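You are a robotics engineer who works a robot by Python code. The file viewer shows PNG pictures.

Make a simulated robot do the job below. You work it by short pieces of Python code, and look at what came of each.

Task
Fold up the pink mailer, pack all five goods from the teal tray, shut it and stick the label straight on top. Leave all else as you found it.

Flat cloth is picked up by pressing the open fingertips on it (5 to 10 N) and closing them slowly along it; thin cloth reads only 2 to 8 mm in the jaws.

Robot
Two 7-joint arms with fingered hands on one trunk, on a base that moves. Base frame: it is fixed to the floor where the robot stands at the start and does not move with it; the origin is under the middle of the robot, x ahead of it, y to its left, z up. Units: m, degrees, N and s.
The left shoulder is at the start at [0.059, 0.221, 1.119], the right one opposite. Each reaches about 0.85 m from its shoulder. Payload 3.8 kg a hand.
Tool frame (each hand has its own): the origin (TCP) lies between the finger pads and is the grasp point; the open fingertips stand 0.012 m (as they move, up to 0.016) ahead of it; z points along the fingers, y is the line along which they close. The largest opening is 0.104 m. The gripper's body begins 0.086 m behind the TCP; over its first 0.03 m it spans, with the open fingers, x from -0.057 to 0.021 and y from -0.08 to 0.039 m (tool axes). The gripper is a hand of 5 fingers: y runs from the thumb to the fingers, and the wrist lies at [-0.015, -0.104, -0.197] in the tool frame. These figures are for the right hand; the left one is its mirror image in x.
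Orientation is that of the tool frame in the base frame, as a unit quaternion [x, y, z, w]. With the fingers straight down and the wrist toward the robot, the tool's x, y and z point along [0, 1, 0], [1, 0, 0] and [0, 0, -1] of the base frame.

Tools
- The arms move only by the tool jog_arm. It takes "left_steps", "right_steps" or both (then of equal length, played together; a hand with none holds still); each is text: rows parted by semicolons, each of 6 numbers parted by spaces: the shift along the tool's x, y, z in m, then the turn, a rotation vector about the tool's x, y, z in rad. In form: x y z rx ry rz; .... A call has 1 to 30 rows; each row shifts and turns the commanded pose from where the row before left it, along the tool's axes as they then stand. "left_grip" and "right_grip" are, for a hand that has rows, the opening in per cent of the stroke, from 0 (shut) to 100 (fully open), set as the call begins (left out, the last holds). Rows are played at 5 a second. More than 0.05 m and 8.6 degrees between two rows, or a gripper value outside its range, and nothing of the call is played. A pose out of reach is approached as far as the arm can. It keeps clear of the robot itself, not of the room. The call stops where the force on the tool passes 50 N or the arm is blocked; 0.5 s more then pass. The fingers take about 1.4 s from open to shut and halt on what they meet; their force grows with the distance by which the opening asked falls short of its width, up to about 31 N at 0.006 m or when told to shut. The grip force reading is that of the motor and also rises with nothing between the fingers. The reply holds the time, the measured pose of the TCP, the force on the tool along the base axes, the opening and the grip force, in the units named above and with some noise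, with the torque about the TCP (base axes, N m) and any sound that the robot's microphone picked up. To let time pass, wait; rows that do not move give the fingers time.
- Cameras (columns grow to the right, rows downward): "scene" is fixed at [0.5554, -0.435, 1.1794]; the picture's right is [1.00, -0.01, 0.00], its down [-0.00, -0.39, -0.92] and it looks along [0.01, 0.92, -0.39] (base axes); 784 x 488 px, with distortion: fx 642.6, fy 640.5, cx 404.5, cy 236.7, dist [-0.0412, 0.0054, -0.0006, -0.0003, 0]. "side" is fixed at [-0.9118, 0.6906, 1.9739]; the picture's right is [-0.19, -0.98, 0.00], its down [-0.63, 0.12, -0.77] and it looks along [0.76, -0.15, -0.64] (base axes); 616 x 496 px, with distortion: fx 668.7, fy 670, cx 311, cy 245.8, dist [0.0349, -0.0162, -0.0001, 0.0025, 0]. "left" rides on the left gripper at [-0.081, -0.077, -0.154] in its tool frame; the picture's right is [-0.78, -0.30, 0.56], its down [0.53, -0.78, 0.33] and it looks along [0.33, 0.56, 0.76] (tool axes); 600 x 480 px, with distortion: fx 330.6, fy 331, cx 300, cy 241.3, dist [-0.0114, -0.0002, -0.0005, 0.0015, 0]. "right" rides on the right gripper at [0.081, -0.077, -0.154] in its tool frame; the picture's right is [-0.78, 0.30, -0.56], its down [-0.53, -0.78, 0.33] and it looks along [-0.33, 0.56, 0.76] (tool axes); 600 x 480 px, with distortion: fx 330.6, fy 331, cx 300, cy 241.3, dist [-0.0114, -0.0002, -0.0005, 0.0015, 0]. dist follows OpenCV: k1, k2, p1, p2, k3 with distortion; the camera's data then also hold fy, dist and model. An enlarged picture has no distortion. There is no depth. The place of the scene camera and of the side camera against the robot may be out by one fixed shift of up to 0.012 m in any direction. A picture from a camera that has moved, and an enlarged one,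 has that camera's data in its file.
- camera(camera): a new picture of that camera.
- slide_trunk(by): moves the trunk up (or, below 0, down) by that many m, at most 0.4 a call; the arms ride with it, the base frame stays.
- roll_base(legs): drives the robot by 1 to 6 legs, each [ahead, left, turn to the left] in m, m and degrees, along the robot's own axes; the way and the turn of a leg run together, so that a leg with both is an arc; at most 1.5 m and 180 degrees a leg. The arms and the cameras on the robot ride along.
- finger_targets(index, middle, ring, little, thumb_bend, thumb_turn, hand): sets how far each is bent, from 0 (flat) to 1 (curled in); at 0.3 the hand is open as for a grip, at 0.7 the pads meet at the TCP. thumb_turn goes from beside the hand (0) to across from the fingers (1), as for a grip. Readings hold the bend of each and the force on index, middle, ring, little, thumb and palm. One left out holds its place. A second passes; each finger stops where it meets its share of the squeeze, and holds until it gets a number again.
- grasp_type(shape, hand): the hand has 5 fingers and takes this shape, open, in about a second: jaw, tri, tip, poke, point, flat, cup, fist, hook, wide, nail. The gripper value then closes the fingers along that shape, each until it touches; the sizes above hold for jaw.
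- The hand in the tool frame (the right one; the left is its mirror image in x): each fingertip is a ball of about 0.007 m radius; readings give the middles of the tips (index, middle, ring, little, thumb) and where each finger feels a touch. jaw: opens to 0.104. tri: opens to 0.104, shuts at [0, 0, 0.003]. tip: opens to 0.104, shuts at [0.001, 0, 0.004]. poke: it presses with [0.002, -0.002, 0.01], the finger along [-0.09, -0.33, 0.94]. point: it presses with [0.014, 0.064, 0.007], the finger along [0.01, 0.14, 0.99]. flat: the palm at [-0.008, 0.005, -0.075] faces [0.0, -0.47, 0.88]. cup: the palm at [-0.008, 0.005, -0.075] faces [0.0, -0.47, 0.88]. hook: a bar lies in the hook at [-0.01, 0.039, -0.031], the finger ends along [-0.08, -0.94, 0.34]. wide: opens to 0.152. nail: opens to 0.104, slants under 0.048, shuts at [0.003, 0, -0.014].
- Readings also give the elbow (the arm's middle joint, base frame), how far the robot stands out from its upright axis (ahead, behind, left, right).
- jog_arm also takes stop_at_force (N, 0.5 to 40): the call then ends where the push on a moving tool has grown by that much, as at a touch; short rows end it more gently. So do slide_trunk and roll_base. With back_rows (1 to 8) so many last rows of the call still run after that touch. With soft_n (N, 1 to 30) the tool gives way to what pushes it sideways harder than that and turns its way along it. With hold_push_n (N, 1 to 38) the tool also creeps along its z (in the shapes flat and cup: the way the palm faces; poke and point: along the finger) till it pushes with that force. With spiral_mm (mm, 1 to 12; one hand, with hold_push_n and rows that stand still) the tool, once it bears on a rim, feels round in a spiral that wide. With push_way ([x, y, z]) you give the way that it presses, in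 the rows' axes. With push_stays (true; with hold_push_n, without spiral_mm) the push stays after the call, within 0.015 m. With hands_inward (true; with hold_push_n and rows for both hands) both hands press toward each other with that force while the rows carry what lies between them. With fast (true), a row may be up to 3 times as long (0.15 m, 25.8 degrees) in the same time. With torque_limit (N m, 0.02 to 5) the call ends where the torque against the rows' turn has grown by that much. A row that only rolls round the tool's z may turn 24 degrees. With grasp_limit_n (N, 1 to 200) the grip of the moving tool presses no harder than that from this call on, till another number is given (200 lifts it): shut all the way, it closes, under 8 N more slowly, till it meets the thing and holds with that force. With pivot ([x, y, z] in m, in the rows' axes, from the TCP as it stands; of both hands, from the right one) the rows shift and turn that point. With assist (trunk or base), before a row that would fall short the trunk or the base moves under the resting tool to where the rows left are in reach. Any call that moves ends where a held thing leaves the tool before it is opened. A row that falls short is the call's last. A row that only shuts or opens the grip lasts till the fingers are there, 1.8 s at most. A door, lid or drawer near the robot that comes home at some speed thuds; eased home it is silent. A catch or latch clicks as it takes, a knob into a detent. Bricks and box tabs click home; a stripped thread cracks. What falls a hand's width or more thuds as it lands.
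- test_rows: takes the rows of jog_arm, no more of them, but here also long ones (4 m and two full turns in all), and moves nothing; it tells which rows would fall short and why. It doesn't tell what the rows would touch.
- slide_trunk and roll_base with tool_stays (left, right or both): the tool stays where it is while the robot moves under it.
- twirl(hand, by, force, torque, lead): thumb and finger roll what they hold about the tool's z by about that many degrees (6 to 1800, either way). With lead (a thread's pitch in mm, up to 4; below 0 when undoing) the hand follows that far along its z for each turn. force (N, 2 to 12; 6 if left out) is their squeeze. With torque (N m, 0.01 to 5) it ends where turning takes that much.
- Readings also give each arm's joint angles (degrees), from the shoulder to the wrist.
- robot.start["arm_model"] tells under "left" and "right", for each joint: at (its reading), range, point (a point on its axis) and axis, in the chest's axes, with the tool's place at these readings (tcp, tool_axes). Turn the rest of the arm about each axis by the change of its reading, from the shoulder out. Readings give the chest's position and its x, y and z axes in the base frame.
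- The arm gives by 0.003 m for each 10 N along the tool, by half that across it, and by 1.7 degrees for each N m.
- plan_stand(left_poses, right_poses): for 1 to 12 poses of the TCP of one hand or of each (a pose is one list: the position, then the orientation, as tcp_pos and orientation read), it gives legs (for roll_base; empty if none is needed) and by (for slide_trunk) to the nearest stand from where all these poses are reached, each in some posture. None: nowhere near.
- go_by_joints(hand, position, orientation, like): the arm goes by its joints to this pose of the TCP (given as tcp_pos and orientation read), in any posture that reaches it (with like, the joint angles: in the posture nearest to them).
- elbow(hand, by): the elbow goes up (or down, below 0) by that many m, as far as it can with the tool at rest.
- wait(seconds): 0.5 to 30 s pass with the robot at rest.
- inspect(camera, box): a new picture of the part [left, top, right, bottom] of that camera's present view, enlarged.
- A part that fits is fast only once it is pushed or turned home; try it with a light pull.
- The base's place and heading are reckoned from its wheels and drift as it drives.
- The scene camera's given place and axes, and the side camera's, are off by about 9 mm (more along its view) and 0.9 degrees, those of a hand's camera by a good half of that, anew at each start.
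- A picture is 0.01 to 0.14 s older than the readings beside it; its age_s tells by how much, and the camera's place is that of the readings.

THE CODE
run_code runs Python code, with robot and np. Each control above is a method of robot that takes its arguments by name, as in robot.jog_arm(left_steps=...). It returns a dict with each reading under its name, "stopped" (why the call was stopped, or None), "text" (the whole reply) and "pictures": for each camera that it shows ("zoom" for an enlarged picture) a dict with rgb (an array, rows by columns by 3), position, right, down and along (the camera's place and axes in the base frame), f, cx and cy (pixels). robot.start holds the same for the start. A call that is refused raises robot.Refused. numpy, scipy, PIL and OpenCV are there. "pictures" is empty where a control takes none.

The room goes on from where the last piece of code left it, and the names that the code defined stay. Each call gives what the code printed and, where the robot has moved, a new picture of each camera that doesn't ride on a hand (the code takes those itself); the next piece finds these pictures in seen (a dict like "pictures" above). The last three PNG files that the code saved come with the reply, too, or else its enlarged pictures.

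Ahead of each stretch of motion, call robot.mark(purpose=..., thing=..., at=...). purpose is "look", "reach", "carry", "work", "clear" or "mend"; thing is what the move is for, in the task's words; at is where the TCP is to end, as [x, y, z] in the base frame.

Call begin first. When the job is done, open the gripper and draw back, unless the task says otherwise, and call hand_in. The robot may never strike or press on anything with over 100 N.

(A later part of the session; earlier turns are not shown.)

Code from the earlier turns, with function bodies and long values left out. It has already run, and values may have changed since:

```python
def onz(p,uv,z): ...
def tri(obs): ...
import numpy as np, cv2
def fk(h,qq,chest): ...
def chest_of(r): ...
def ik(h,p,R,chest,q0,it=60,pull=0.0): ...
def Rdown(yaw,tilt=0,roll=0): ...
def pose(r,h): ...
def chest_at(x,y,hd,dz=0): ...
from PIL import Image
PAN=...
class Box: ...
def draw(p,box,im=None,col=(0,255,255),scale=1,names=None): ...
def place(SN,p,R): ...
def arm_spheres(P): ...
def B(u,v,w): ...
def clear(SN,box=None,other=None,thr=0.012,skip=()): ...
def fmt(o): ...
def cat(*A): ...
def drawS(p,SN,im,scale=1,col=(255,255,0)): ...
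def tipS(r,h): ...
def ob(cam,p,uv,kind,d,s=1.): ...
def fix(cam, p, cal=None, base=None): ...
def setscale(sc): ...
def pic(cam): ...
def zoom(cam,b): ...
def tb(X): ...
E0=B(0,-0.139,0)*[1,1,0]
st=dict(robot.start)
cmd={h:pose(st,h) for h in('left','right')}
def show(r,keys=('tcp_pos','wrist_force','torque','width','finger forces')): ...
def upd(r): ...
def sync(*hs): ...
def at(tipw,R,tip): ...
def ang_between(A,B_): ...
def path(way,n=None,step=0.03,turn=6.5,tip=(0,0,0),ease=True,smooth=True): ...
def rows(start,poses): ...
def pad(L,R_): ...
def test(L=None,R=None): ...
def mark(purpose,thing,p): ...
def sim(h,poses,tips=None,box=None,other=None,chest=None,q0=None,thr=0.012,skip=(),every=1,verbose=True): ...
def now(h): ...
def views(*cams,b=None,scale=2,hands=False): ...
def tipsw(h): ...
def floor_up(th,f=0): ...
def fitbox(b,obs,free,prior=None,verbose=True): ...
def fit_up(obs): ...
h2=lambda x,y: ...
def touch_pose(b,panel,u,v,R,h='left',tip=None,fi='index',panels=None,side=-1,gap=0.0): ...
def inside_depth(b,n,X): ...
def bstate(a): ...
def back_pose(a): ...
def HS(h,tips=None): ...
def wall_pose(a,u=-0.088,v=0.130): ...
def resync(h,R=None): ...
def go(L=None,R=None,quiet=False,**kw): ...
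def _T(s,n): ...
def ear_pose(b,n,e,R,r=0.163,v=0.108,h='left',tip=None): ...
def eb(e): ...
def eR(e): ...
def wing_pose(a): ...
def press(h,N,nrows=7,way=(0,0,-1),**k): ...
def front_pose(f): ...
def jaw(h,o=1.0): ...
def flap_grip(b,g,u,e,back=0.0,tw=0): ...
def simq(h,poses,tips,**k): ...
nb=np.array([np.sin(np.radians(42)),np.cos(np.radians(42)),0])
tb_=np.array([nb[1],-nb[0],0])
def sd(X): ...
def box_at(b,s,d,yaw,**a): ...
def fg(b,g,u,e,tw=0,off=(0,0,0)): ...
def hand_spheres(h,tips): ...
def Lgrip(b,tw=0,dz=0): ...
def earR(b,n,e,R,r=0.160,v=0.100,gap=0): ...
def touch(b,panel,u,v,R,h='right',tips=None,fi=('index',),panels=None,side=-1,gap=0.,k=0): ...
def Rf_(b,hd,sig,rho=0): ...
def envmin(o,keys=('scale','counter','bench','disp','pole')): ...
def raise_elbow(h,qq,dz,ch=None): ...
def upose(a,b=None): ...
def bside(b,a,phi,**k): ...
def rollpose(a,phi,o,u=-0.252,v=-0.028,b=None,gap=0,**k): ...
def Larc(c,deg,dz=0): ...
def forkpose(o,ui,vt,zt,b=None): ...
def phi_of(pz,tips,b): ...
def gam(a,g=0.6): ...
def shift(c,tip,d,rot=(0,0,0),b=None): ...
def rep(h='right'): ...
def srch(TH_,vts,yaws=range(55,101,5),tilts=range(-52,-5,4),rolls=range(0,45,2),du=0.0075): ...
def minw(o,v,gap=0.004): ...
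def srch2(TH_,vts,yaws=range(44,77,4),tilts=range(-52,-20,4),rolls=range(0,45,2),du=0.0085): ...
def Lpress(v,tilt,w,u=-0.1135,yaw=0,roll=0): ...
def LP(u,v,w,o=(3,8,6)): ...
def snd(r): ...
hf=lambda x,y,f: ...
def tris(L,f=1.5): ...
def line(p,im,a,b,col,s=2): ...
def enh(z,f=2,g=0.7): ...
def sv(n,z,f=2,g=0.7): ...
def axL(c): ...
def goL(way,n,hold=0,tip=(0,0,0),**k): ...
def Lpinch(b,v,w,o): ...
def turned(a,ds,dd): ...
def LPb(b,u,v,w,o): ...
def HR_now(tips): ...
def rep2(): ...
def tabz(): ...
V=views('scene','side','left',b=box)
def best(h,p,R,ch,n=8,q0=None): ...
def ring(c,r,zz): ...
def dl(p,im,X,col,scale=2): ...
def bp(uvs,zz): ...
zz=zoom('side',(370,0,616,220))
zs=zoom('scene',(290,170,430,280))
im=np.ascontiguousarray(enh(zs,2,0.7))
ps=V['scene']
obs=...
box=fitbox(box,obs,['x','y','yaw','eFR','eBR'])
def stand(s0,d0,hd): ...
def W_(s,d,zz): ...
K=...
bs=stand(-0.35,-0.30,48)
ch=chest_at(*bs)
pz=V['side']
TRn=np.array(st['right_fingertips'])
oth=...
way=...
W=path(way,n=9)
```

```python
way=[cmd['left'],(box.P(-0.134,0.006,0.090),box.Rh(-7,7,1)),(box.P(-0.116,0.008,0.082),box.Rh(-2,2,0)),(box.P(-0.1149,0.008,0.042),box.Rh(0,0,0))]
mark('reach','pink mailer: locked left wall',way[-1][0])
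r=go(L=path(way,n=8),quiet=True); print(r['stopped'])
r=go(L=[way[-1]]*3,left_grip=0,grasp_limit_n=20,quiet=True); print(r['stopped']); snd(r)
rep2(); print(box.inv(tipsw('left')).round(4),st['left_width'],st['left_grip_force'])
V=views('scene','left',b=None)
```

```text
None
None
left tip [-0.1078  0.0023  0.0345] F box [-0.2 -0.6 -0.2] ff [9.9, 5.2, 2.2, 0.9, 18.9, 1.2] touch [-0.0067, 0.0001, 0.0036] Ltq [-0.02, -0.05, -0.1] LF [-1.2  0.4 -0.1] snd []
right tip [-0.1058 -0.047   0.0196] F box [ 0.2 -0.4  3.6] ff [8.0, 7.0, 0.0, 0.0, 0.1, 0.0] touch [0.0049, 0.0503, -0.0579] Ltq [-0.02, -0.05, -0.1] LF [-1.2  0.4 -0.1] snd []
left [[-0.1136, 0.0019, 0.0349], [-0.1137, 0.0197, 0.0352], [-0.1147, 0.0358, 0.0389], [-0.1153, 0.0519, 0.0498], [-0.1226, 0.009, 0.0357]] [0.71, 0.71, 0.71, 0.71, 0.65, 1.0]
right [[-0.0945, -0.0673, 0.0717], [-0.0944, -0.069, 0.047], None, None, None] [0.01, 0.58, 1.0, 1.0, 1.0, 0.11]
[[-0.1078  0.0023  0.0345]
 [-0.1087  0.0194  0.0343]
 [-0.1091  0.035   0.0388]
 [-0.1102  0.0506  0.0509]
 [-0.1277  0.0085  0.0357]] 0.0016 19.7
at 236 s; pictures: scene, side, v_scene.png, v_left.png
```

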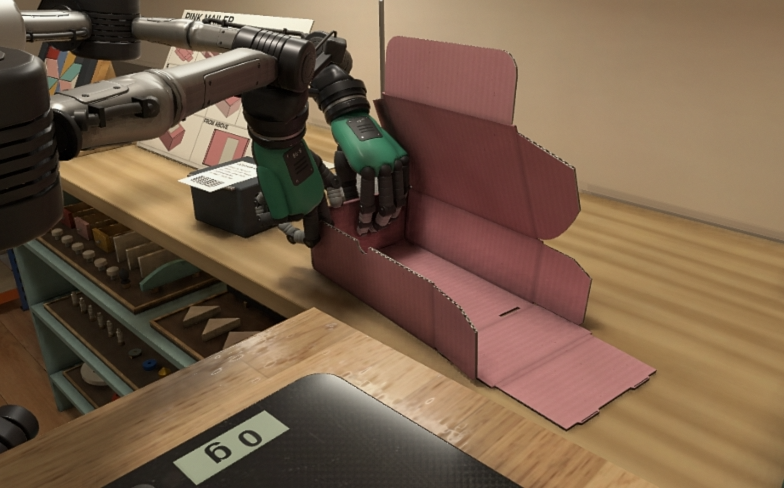

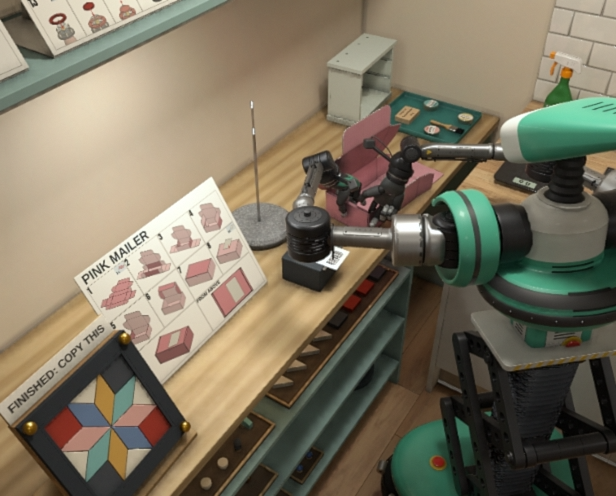

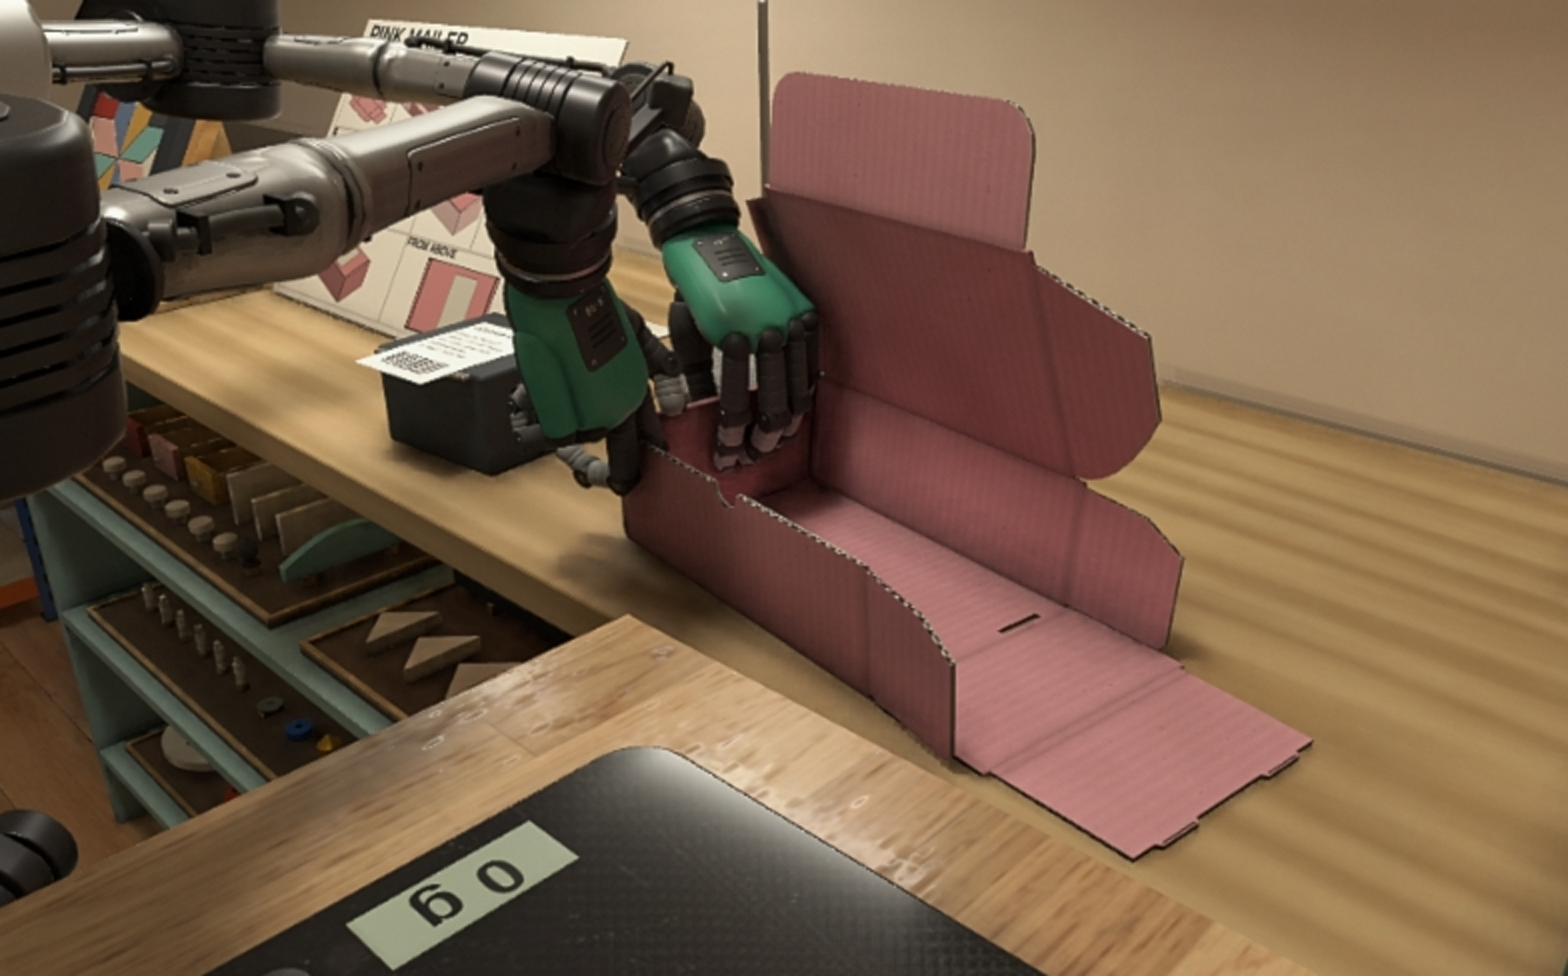

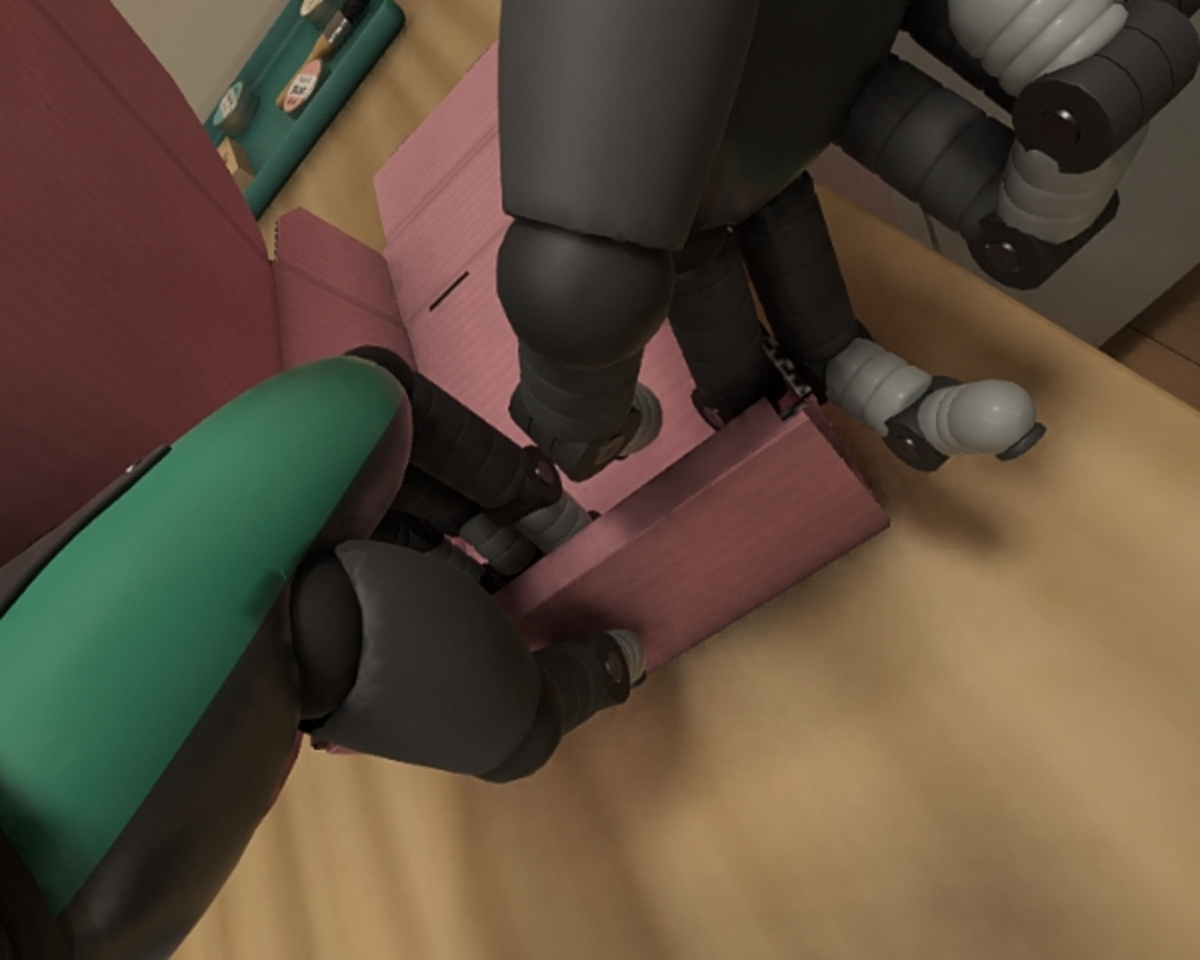

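```python
sync('right'); tip=np.array(st['right_fingertips'][0])
c0=cmd['right']; c1=shift(c0,tip,(0.006,0.001,0.03)); c2=shift(c0,tip,(0.025,-0.002,0.075))
c3=(box.P(0.045,-0.085,0.165),box.Rh(68,0))
W=path([c0,c1,c2,c3],n=11)
TRn=np.array(st['right_fingertips']); TRn[1]=[-0.008,0.0,-0.04]
_=simq('right',W,TRn,box=box,other=now('left'),thr=0.008)
test(R=W)
```

```text
0  index/iL:1 thumb/other_palm:3 index/eFL:7 
   1  thumb/other_palm:8 
   10   ('q', [117.0, 5.0, -97.0, 85.0, -108.0, 72.0, -109.0], 'elb', [0.22, -0.45, 0.37])
every row is in reach
right fingertips at the last pose, as now bent (base frame): [[0.624, 0.172, 1.007], [0.57, 0.135, 1.0], [0.532, 0.11, 1.049], [0.535, 0.099, 1.053], [0.574, 0.185, 1.048]]
at 236 s; pictures: scene, side
```

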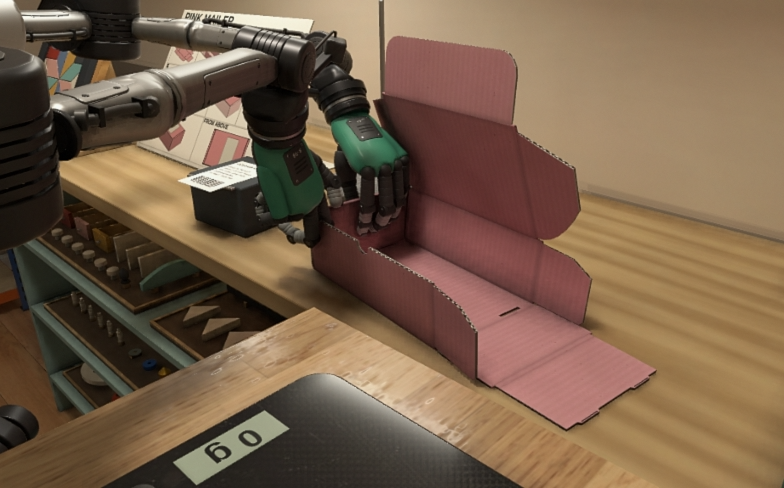

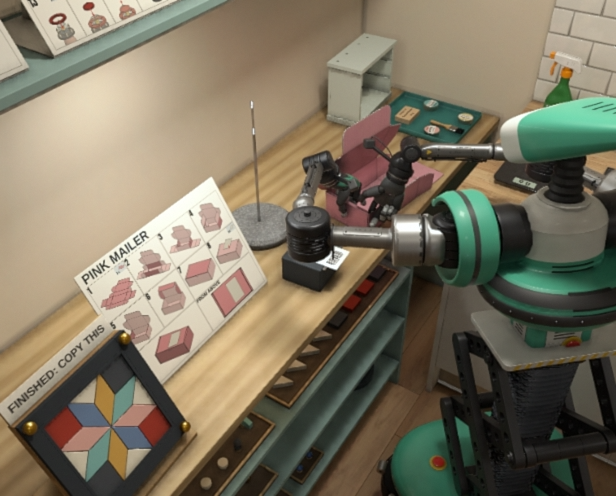

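```python
c3=(box.P(0.07,-0.075,0.155),box.Rh(72,-22)); c4=(box.P(0.16,-0.045,0.16),box.Rh(68,-12))
W=path([c0,c1,c2,c3,c4],n=13,tip=(0,0.04,0))
o,qR=simq('right',W,TRn,box=box,other=now('left'),thr=0.008)
bs=stand(-0.355,-0.315,40); th=np.radians(40)
def Vm(t): return np.array([[np.sin(t),-(1-np.cos(t))],[1-np.cos(t),np.sin(t)]])/t
leg=np.linalg.solve(Vm(th),np.array(bs[:2])-st['robot x, y, heading'][:2]); print(bs,leg)
qL=np.radians(st['left_joint angles']); qq=qR
for f in np.linspace(0.2,1,5):
    xy=Vm(th*f)@leg*f; ch=chest_at(xy[0],xy[1],40*f)
    qq,e,P=ik('right',*c4,ch,qq); qL,eL,PL=ik('left',*pose(st,'left'),ch,qL)
    print(round(f,1),sd(np.r_[xy,0]),np.degrees(qq).round(0),round(e,4),P[3].round(2),np.degrees(qL).round(0),round(eL,4),PL[3].round(2))
```

```text
0  index/iL:1 thumb/other_palm:4 index/eFL:7 middle/F:8 
   1  thumb/other_palm:6 
   11  index/wR:8 
   12  index/wR:5 ('q', [110.0, 1.0, -91.0, 51.0, -97.0, 75.0, -141.0], 'elb', [0.21, -0.43, 0.34])
(np.float64(0.09360262008539591), np.float64(0.07197553628760153), 40) [0.1177 0.0375]
0.2 [[-0.3655 -0.409 ]] [ 111.   21.  -93.   75.  -99.   77. -130.] 0.0 [ 0.4  -0.24  1.17] [ 88.  66. -84.  96. 108. -55. -42.] 0.0001 [0.16 0.51 1.09]
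0.4 [[-0.3577 -0.3856]] [ 113.   38.  -94.   92. -100.   80. -122.] 0.0 [ 0.44 -0.26  1.17] [ 89.  55. -85.  95. 106. -56. -39.] 0.0001 [0.16 0.52 1.08]
0.6 [[-0.3533 -0.3613]] [ 115.   56.  -95.  107. -102.   83. -117.] 0.0 [ 0.47 -0.27  1.17] [ 90.  44. -86.  93. 104. -56. -38.] 0.0001 [0.16 0.52 1.08]
0.8 [[-0.3523 -0.3366]] [ 118.   73.  -96.  119. -102.   87. -116.] 0.0 [ 0.48 -0.27  1.15] [ 90.  33. -87.  90. 103. -57. -37.] 0.0001 [0.16 0.52 1.08]
1.0 [[-0.3547 -0.312 ]] [ 120.   92.  -95.  130. -103.   91. -117.] 0.0 [ 0.49 -0.27  1.12] [ 90.  22. -88.  86. 103. -57. -37.] 0.0001 [0.16 0.52 1.07]
at 236 s; pictures: none, as the robot has not moved
```

```python
c4=(box.P(0.165,-0.06,0.155),box.Rh(68,-14))
mark('clear','pink mailer: front wall',c4[0])
r=upd(robot.finger_targets(middle=0.85,index=0.0,hand='right')); print(r['stopped'],r['right_finger forces'],r['right_bend'])
sync('right'); c0=cmd['right']; c1=shift(c0,tip,(0.008,0.000,0.03)); c2=shift(c0,tip,(0.03,-0.002,0.075))
W=path([c0,c1,c2,c3,c4],n=12,tip=(0,0.04,0))
r=go(R=W); snd(r)
V=views('scene','left',b=None)
```

```text
None [4.0, 0.0, 0.1, 0.0, 0.0, 0.0] [0.02, 0.64, 1.0, 1.0, 1.0, 0.11]
Traceback (most recent call last):
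  File "code222", line 7, in <module>
    r=go(R=W); snd(r)
  File "code46", line 11, in go
    r=upd(robot.jog_arm(**k))
          ~~~~~~~~~~~~~^^^^^
Refused: row 4 steps farther than a row can; nothing moved
at 237 s; pictures: scene, side
```

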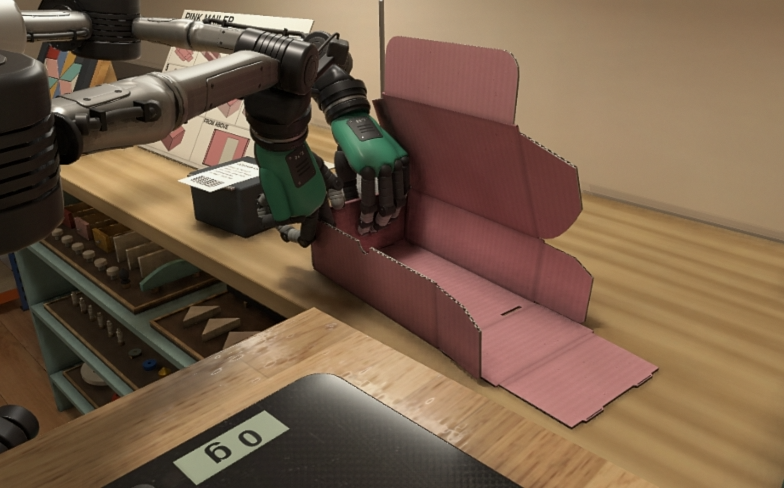

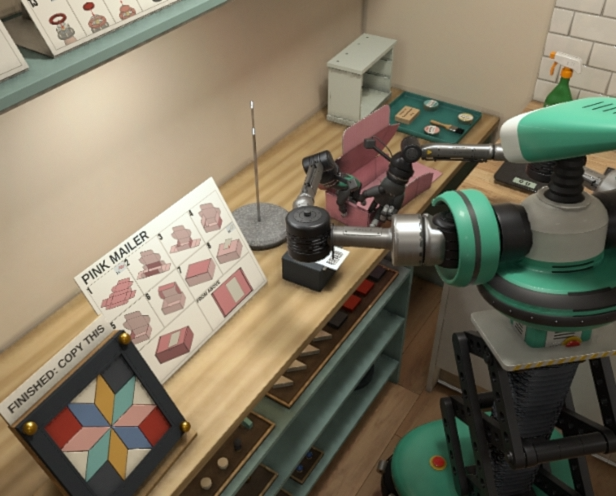

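```python
def flow(way,tip=(0,0,0),ms=0.042,mt=8.0,nmin=1,**k):
    for n in range(nmin,200):
        W=path(way,n=n,tip=tip,**k); A=[way[0]]+W
        if max(np.linalg.norm(a[0]-b[0]) for a,b in zip(A,A[1:]))<=ms and max(ang_between(a[1],b[1]) for a,b in zip(A,A[1:]))<=mt: return W
c1=shift(c0,tip,(0.008,0.004,0.03)); c2=shift(c0,tip,(0.03,0.002,0.075))
W=flow([c0,c1,c2,c3,c4],tip=(0,0.04,0)); print(len(W))
r=go(R=W); snd(r)
V=views('scene','left',b=None)
```

```text
16
t 240.5 stopped: None
  left {'tcp_pos': [0.518, 0.3201, 0.8631], 'wrist_force': [-0.1, -0.1, 1.0], 'torque': [0.08, -0.06, -0.05], 'width': 0.0016, 'finger forces': [8.8, 7.2, 0.9, 0.9, 17.7, 0.5]}
  right {'tcp_pos': [0.6234, 0.0538, 0.9788], 'wrist_force': [0.2, 0.5, -0.3], 'torque': [-0.01, -0.01, -0.01], 'width': 0.0516, 'finger forces': [0.0, 0.0, 0.0, 0.0, 0.0, 0.1]}
  + left_touch [[-0.006, 0.0012, 0.0041], [0.0109, 0.0003, 0.0044], [0.0267, -0.0029, 0.0009], [0.0424, -0.0041, -0.012], [0.0, -0.0091, 0.0035]]
  + right joints allow a turn about the tool's z of [50.0, -20.0]
  err right [-0.6 -0.3 -0.5] 0.1 elbow [0.3471, -0.2147, 1.1721] [110.5, 3.8, -93.7, 55.2, -94.0, 75.6, -140.6]
at 240 s; pictures: scene, side, v_scene.png, v_left.png
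```

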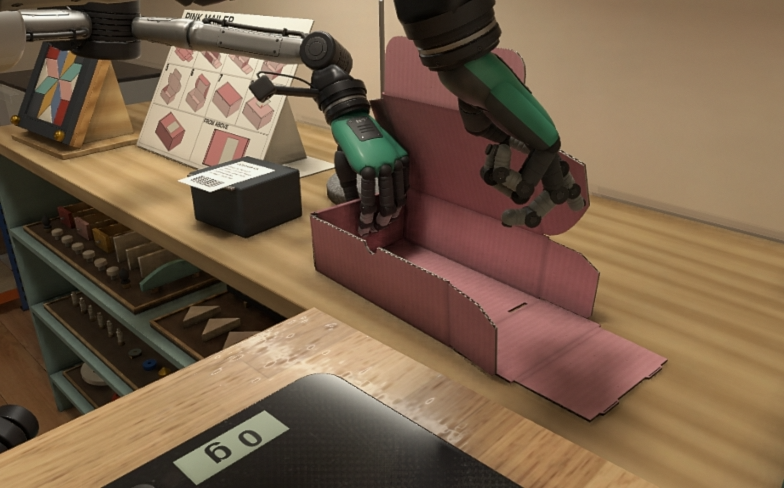

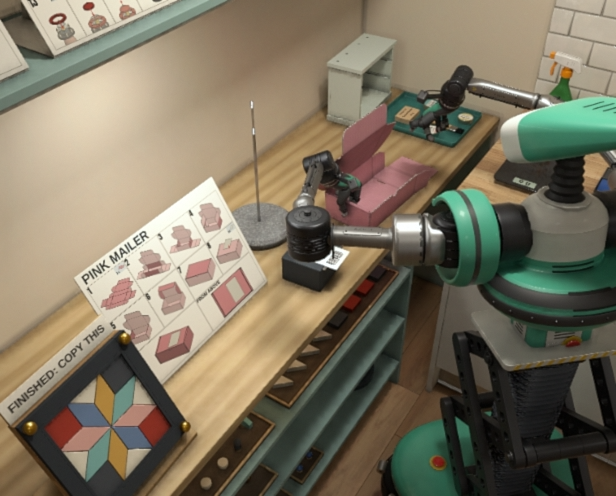

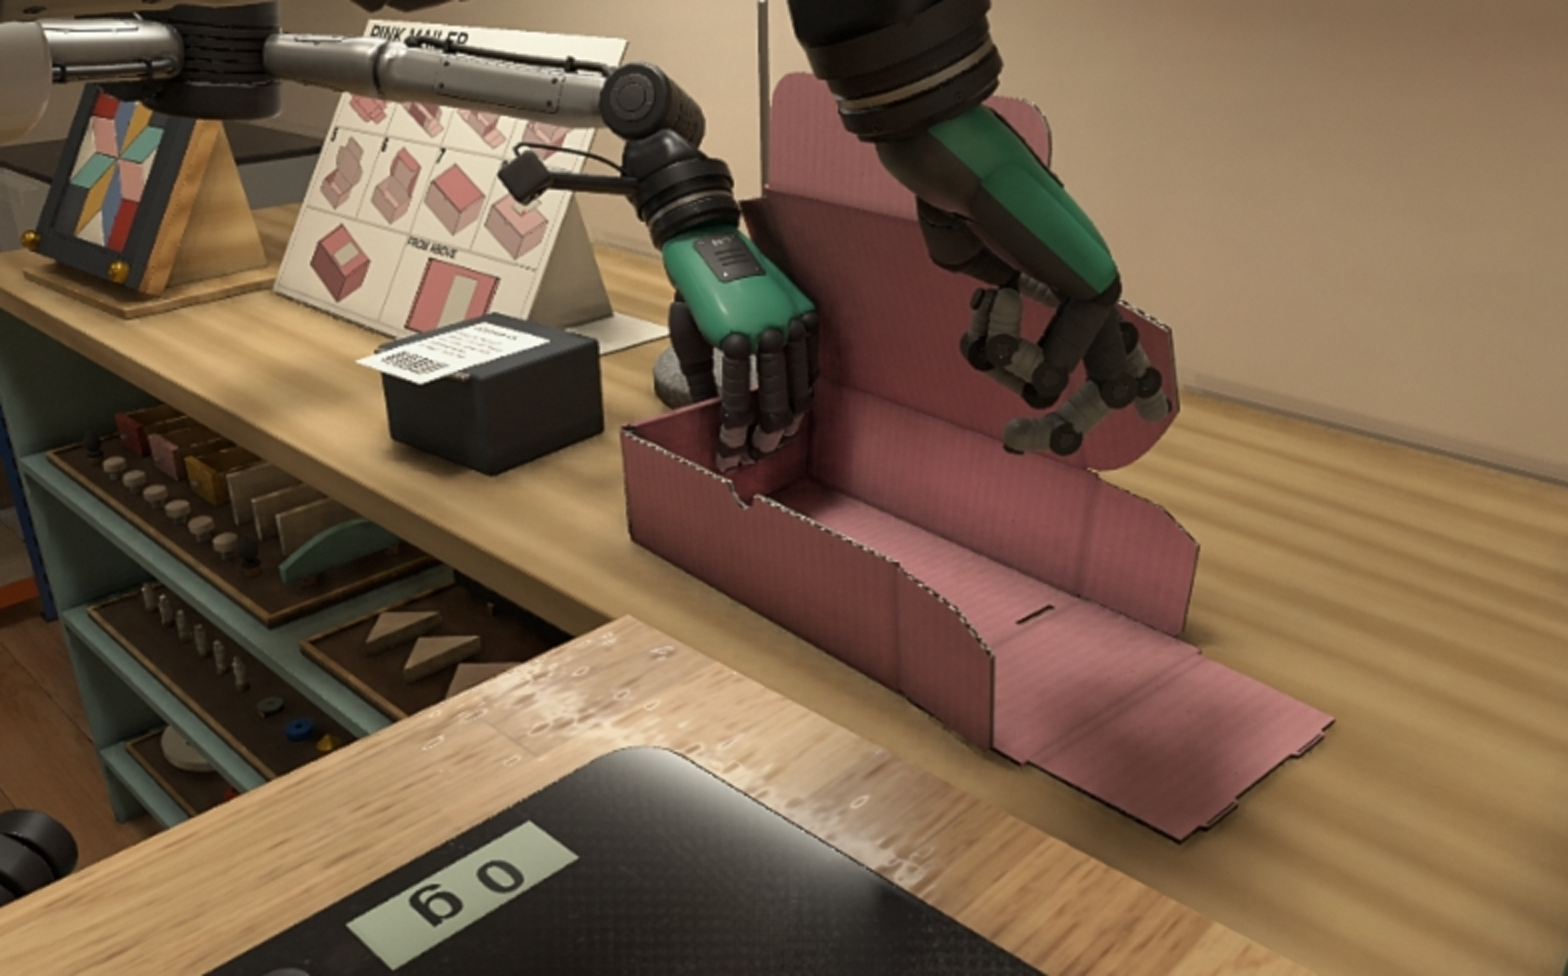

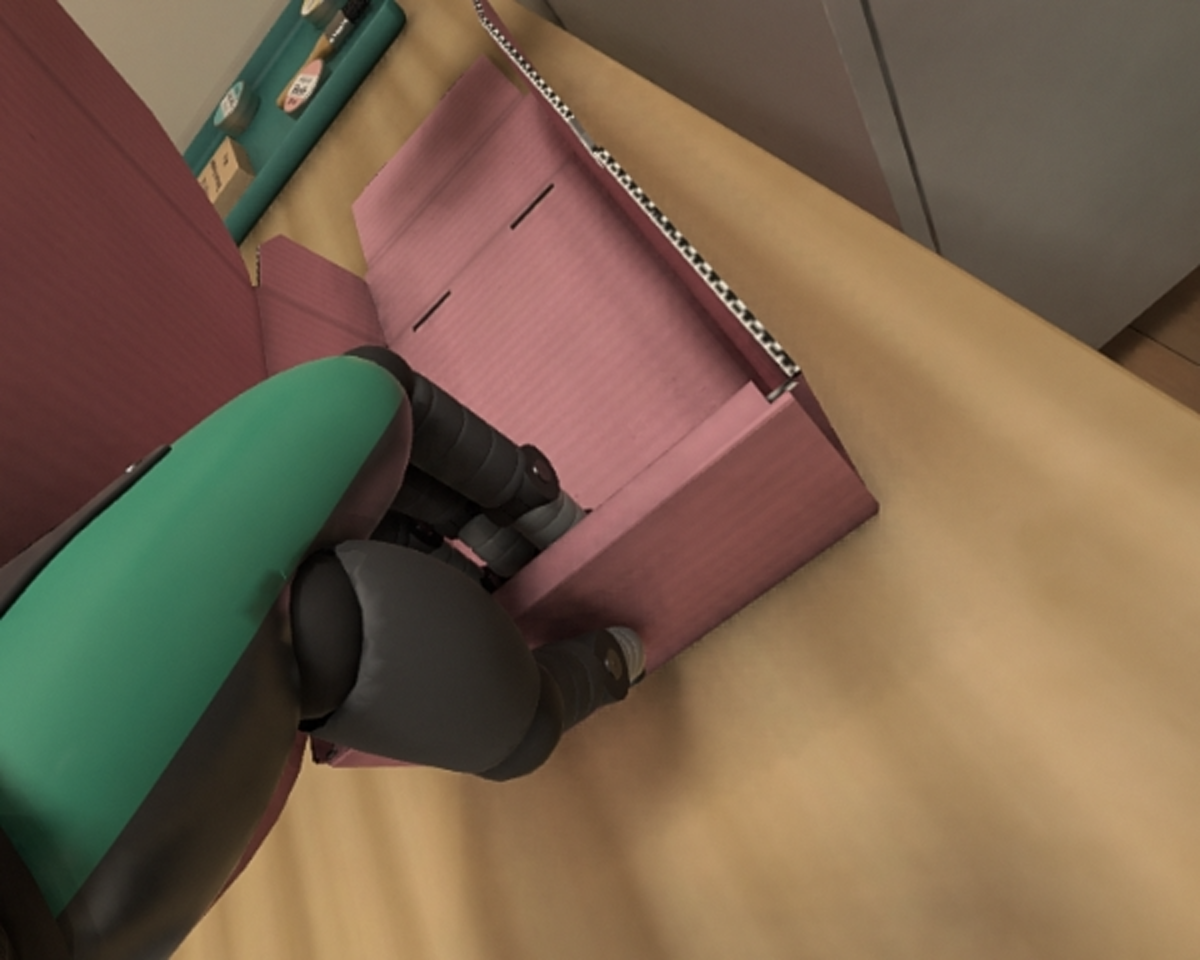

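```python
SIDE_TRAY=zz
ps=V['scene']; pl=V['left']
obs=[(ps,h2(1334,720),'iR',(267.5,64)),(ps,h2(1180,838),'iR',(267.5,-64)),(ps,h2(1200,651),'oR',(189.1,71)),(ps,h2(1027,763),'oR',(189.1,-71)),(ps,h2(900,565),'F',(112.5,-142)),(ps,h2(626,428),'F',(-112.5,-142)),
     (ps,h2(995,657),'eFR',(179,-125)),(ps,h2(1198,545),'eBR',(179,125)),(ps,h2(1036,614),'floor',(110,37.5)),(ps,h2(1098,471),'B',(112.5,142)),
     (pl,h2(432,311),'floor',(110,37.5)),(pl,h2(532,206),'floor',(110,-37.5)),(pl,h2(485,57),'iR',(267.5,-64)),(pl,h2(353,205),'iR',(267.5,64))]
box=fitbox(box,obs,['x','y','yaw','ty','oR','eFR','eBR','F','B'])
PRE={'left':pic('left'),'right':pic('right'),'scene':pic('scene'),'side':pic('side')}
PRE['ltray']=zoom('left',(90,0,220,125)); sv('z1.png',PRE['ltray'],1,0.7)
sv('z2.png',PRE['right'],2,0.8)
Image.fromarray(draw(ps,box,scale=2)).save('z3.png')
```

```text
fit [0.5899 0.234  0.8243] -49.13 [0.     0.0274 0.    ] {'B': 81.9, 'lid': 15.0, 'wL': -17.4, 'eBL': 90.0, 'F': 88.1, 'eFL': 90.0, 'eFR': -7.9, 'wR': -1.0, 'oL': 90.0, 'sL': 78.0, 'iL': 102.0, 'eBR': 1.7, 'oR': -0.3, 'flap': -22.0} res mm [-0.3  0.8 -0.5  1.9 -1.1  0.4 -3.4  0.3  0.1 -1.6 -0.4  1.4 -0.3 -0.7  0.2  0.8  0.2  1.5  0.6  2.5 -1.8 -0.1 -0.8 -0.  -2.6 -0.4 -1.5  1.3]
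at 240 s; pictures: z1.png, z2.png, z3.png
```

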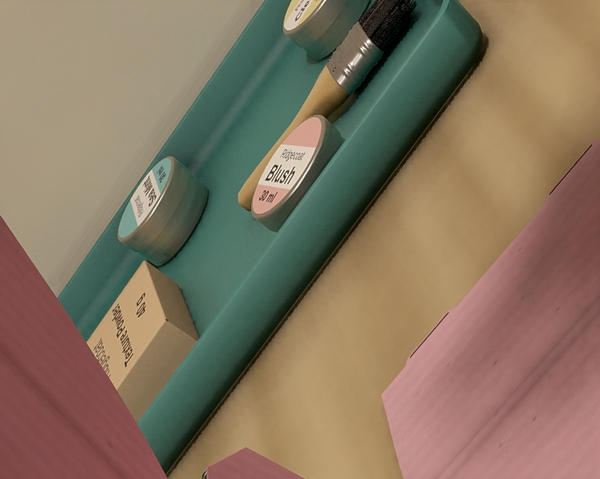

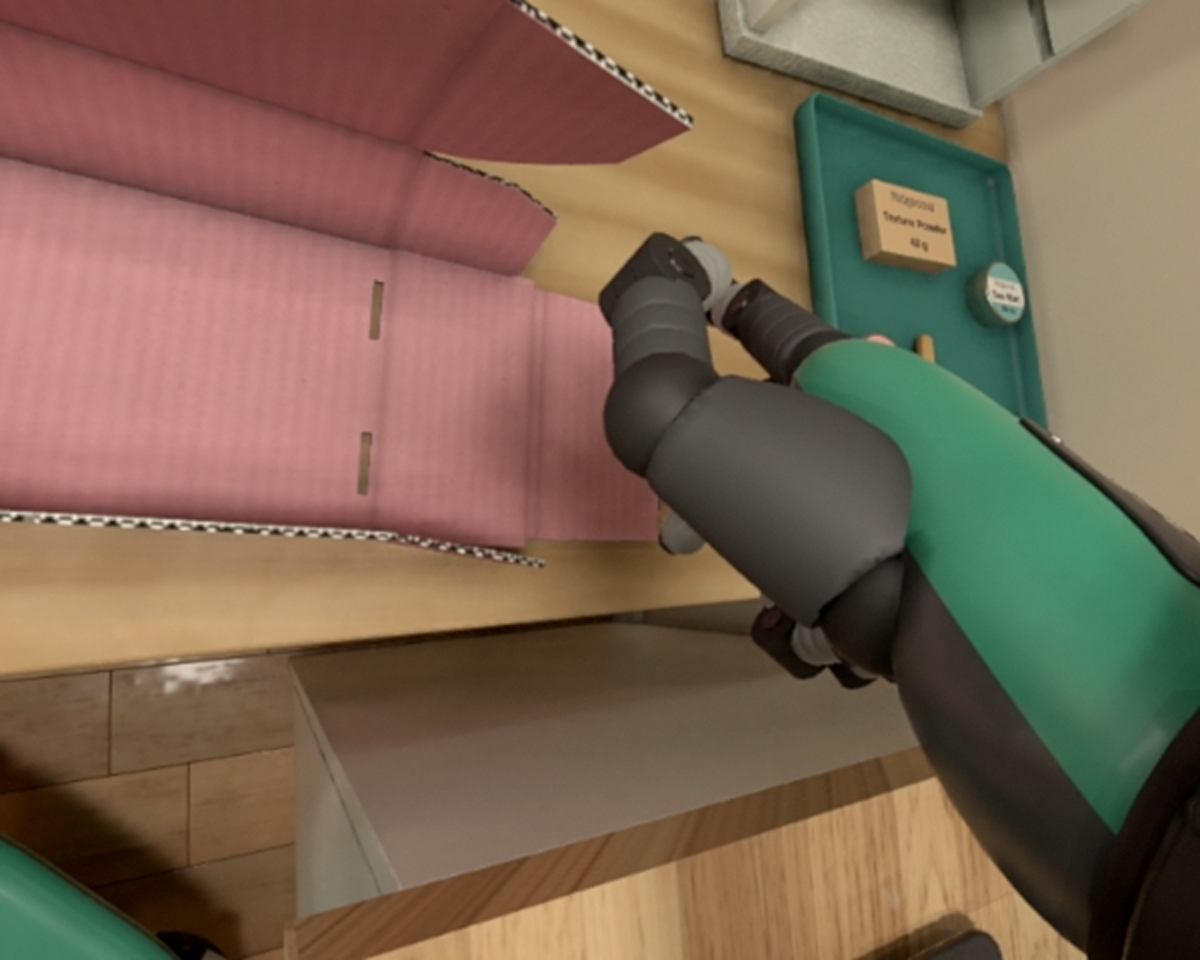

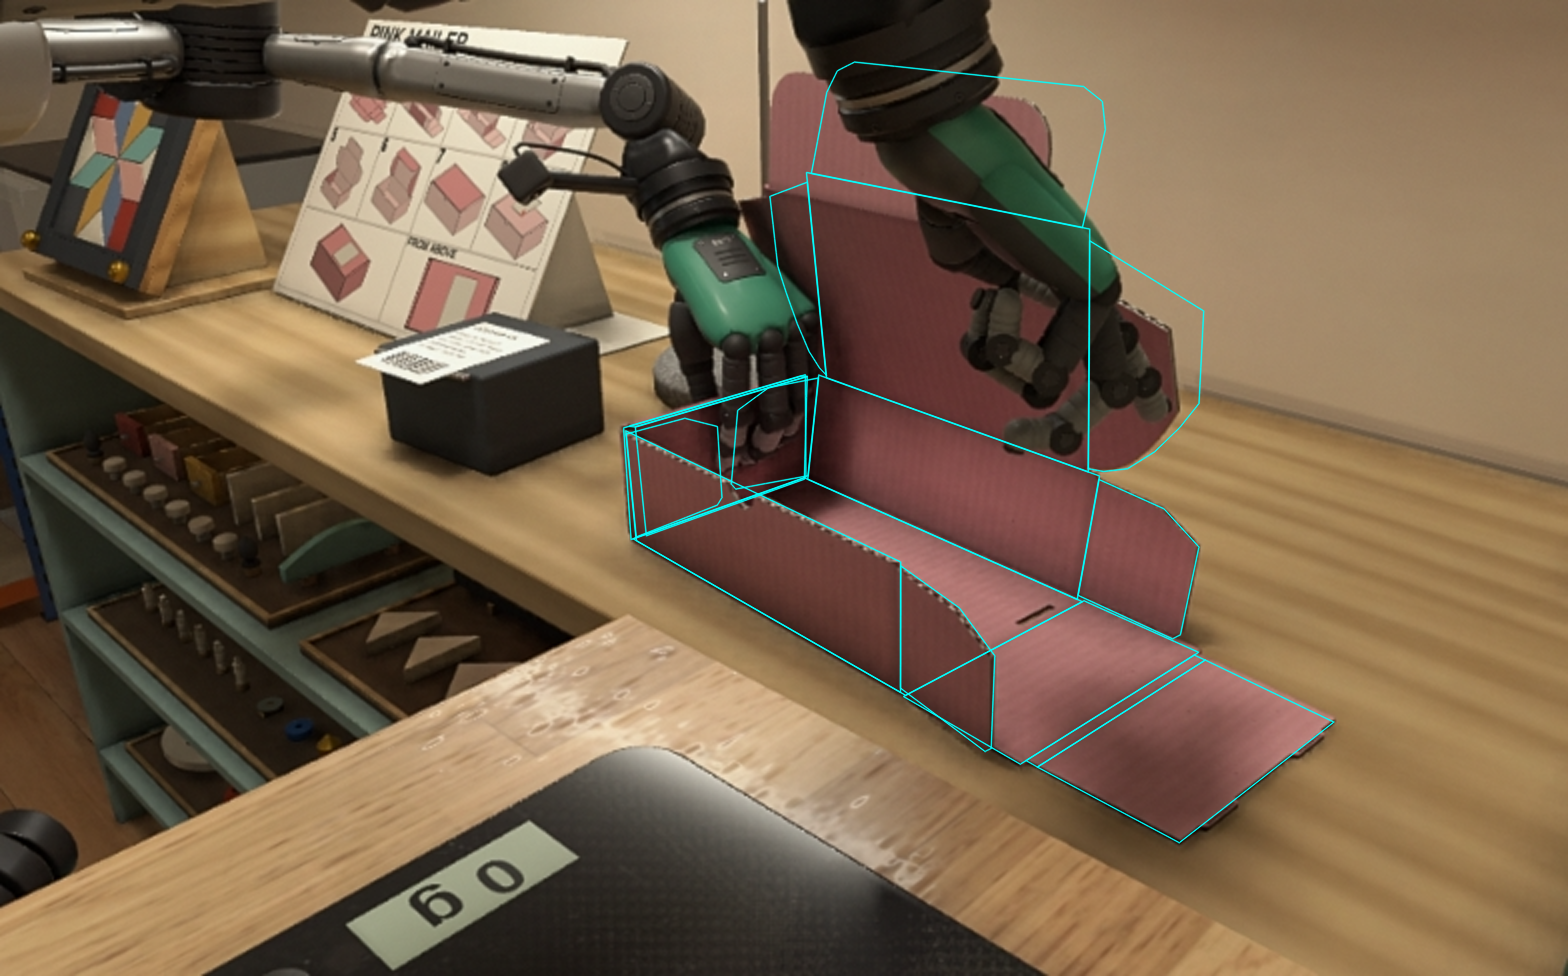

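```python
PRE['rtray']=zoom('right',(385,35,560,215)); sv('z1.png',PRE['rtray'],2,0.8)
PRE['rbox']=zoom('right',(140,40,360,300)); sv('z2.png',PRE['rbox'],2,0.7)
PRE['sbox']=zoom('scene',(500,215,640,330)); sv('z3.png',PRE['sbox'],2,0.7)
```

```text
at 240 s; pictures: z1.png, z2.png, z3.png
```

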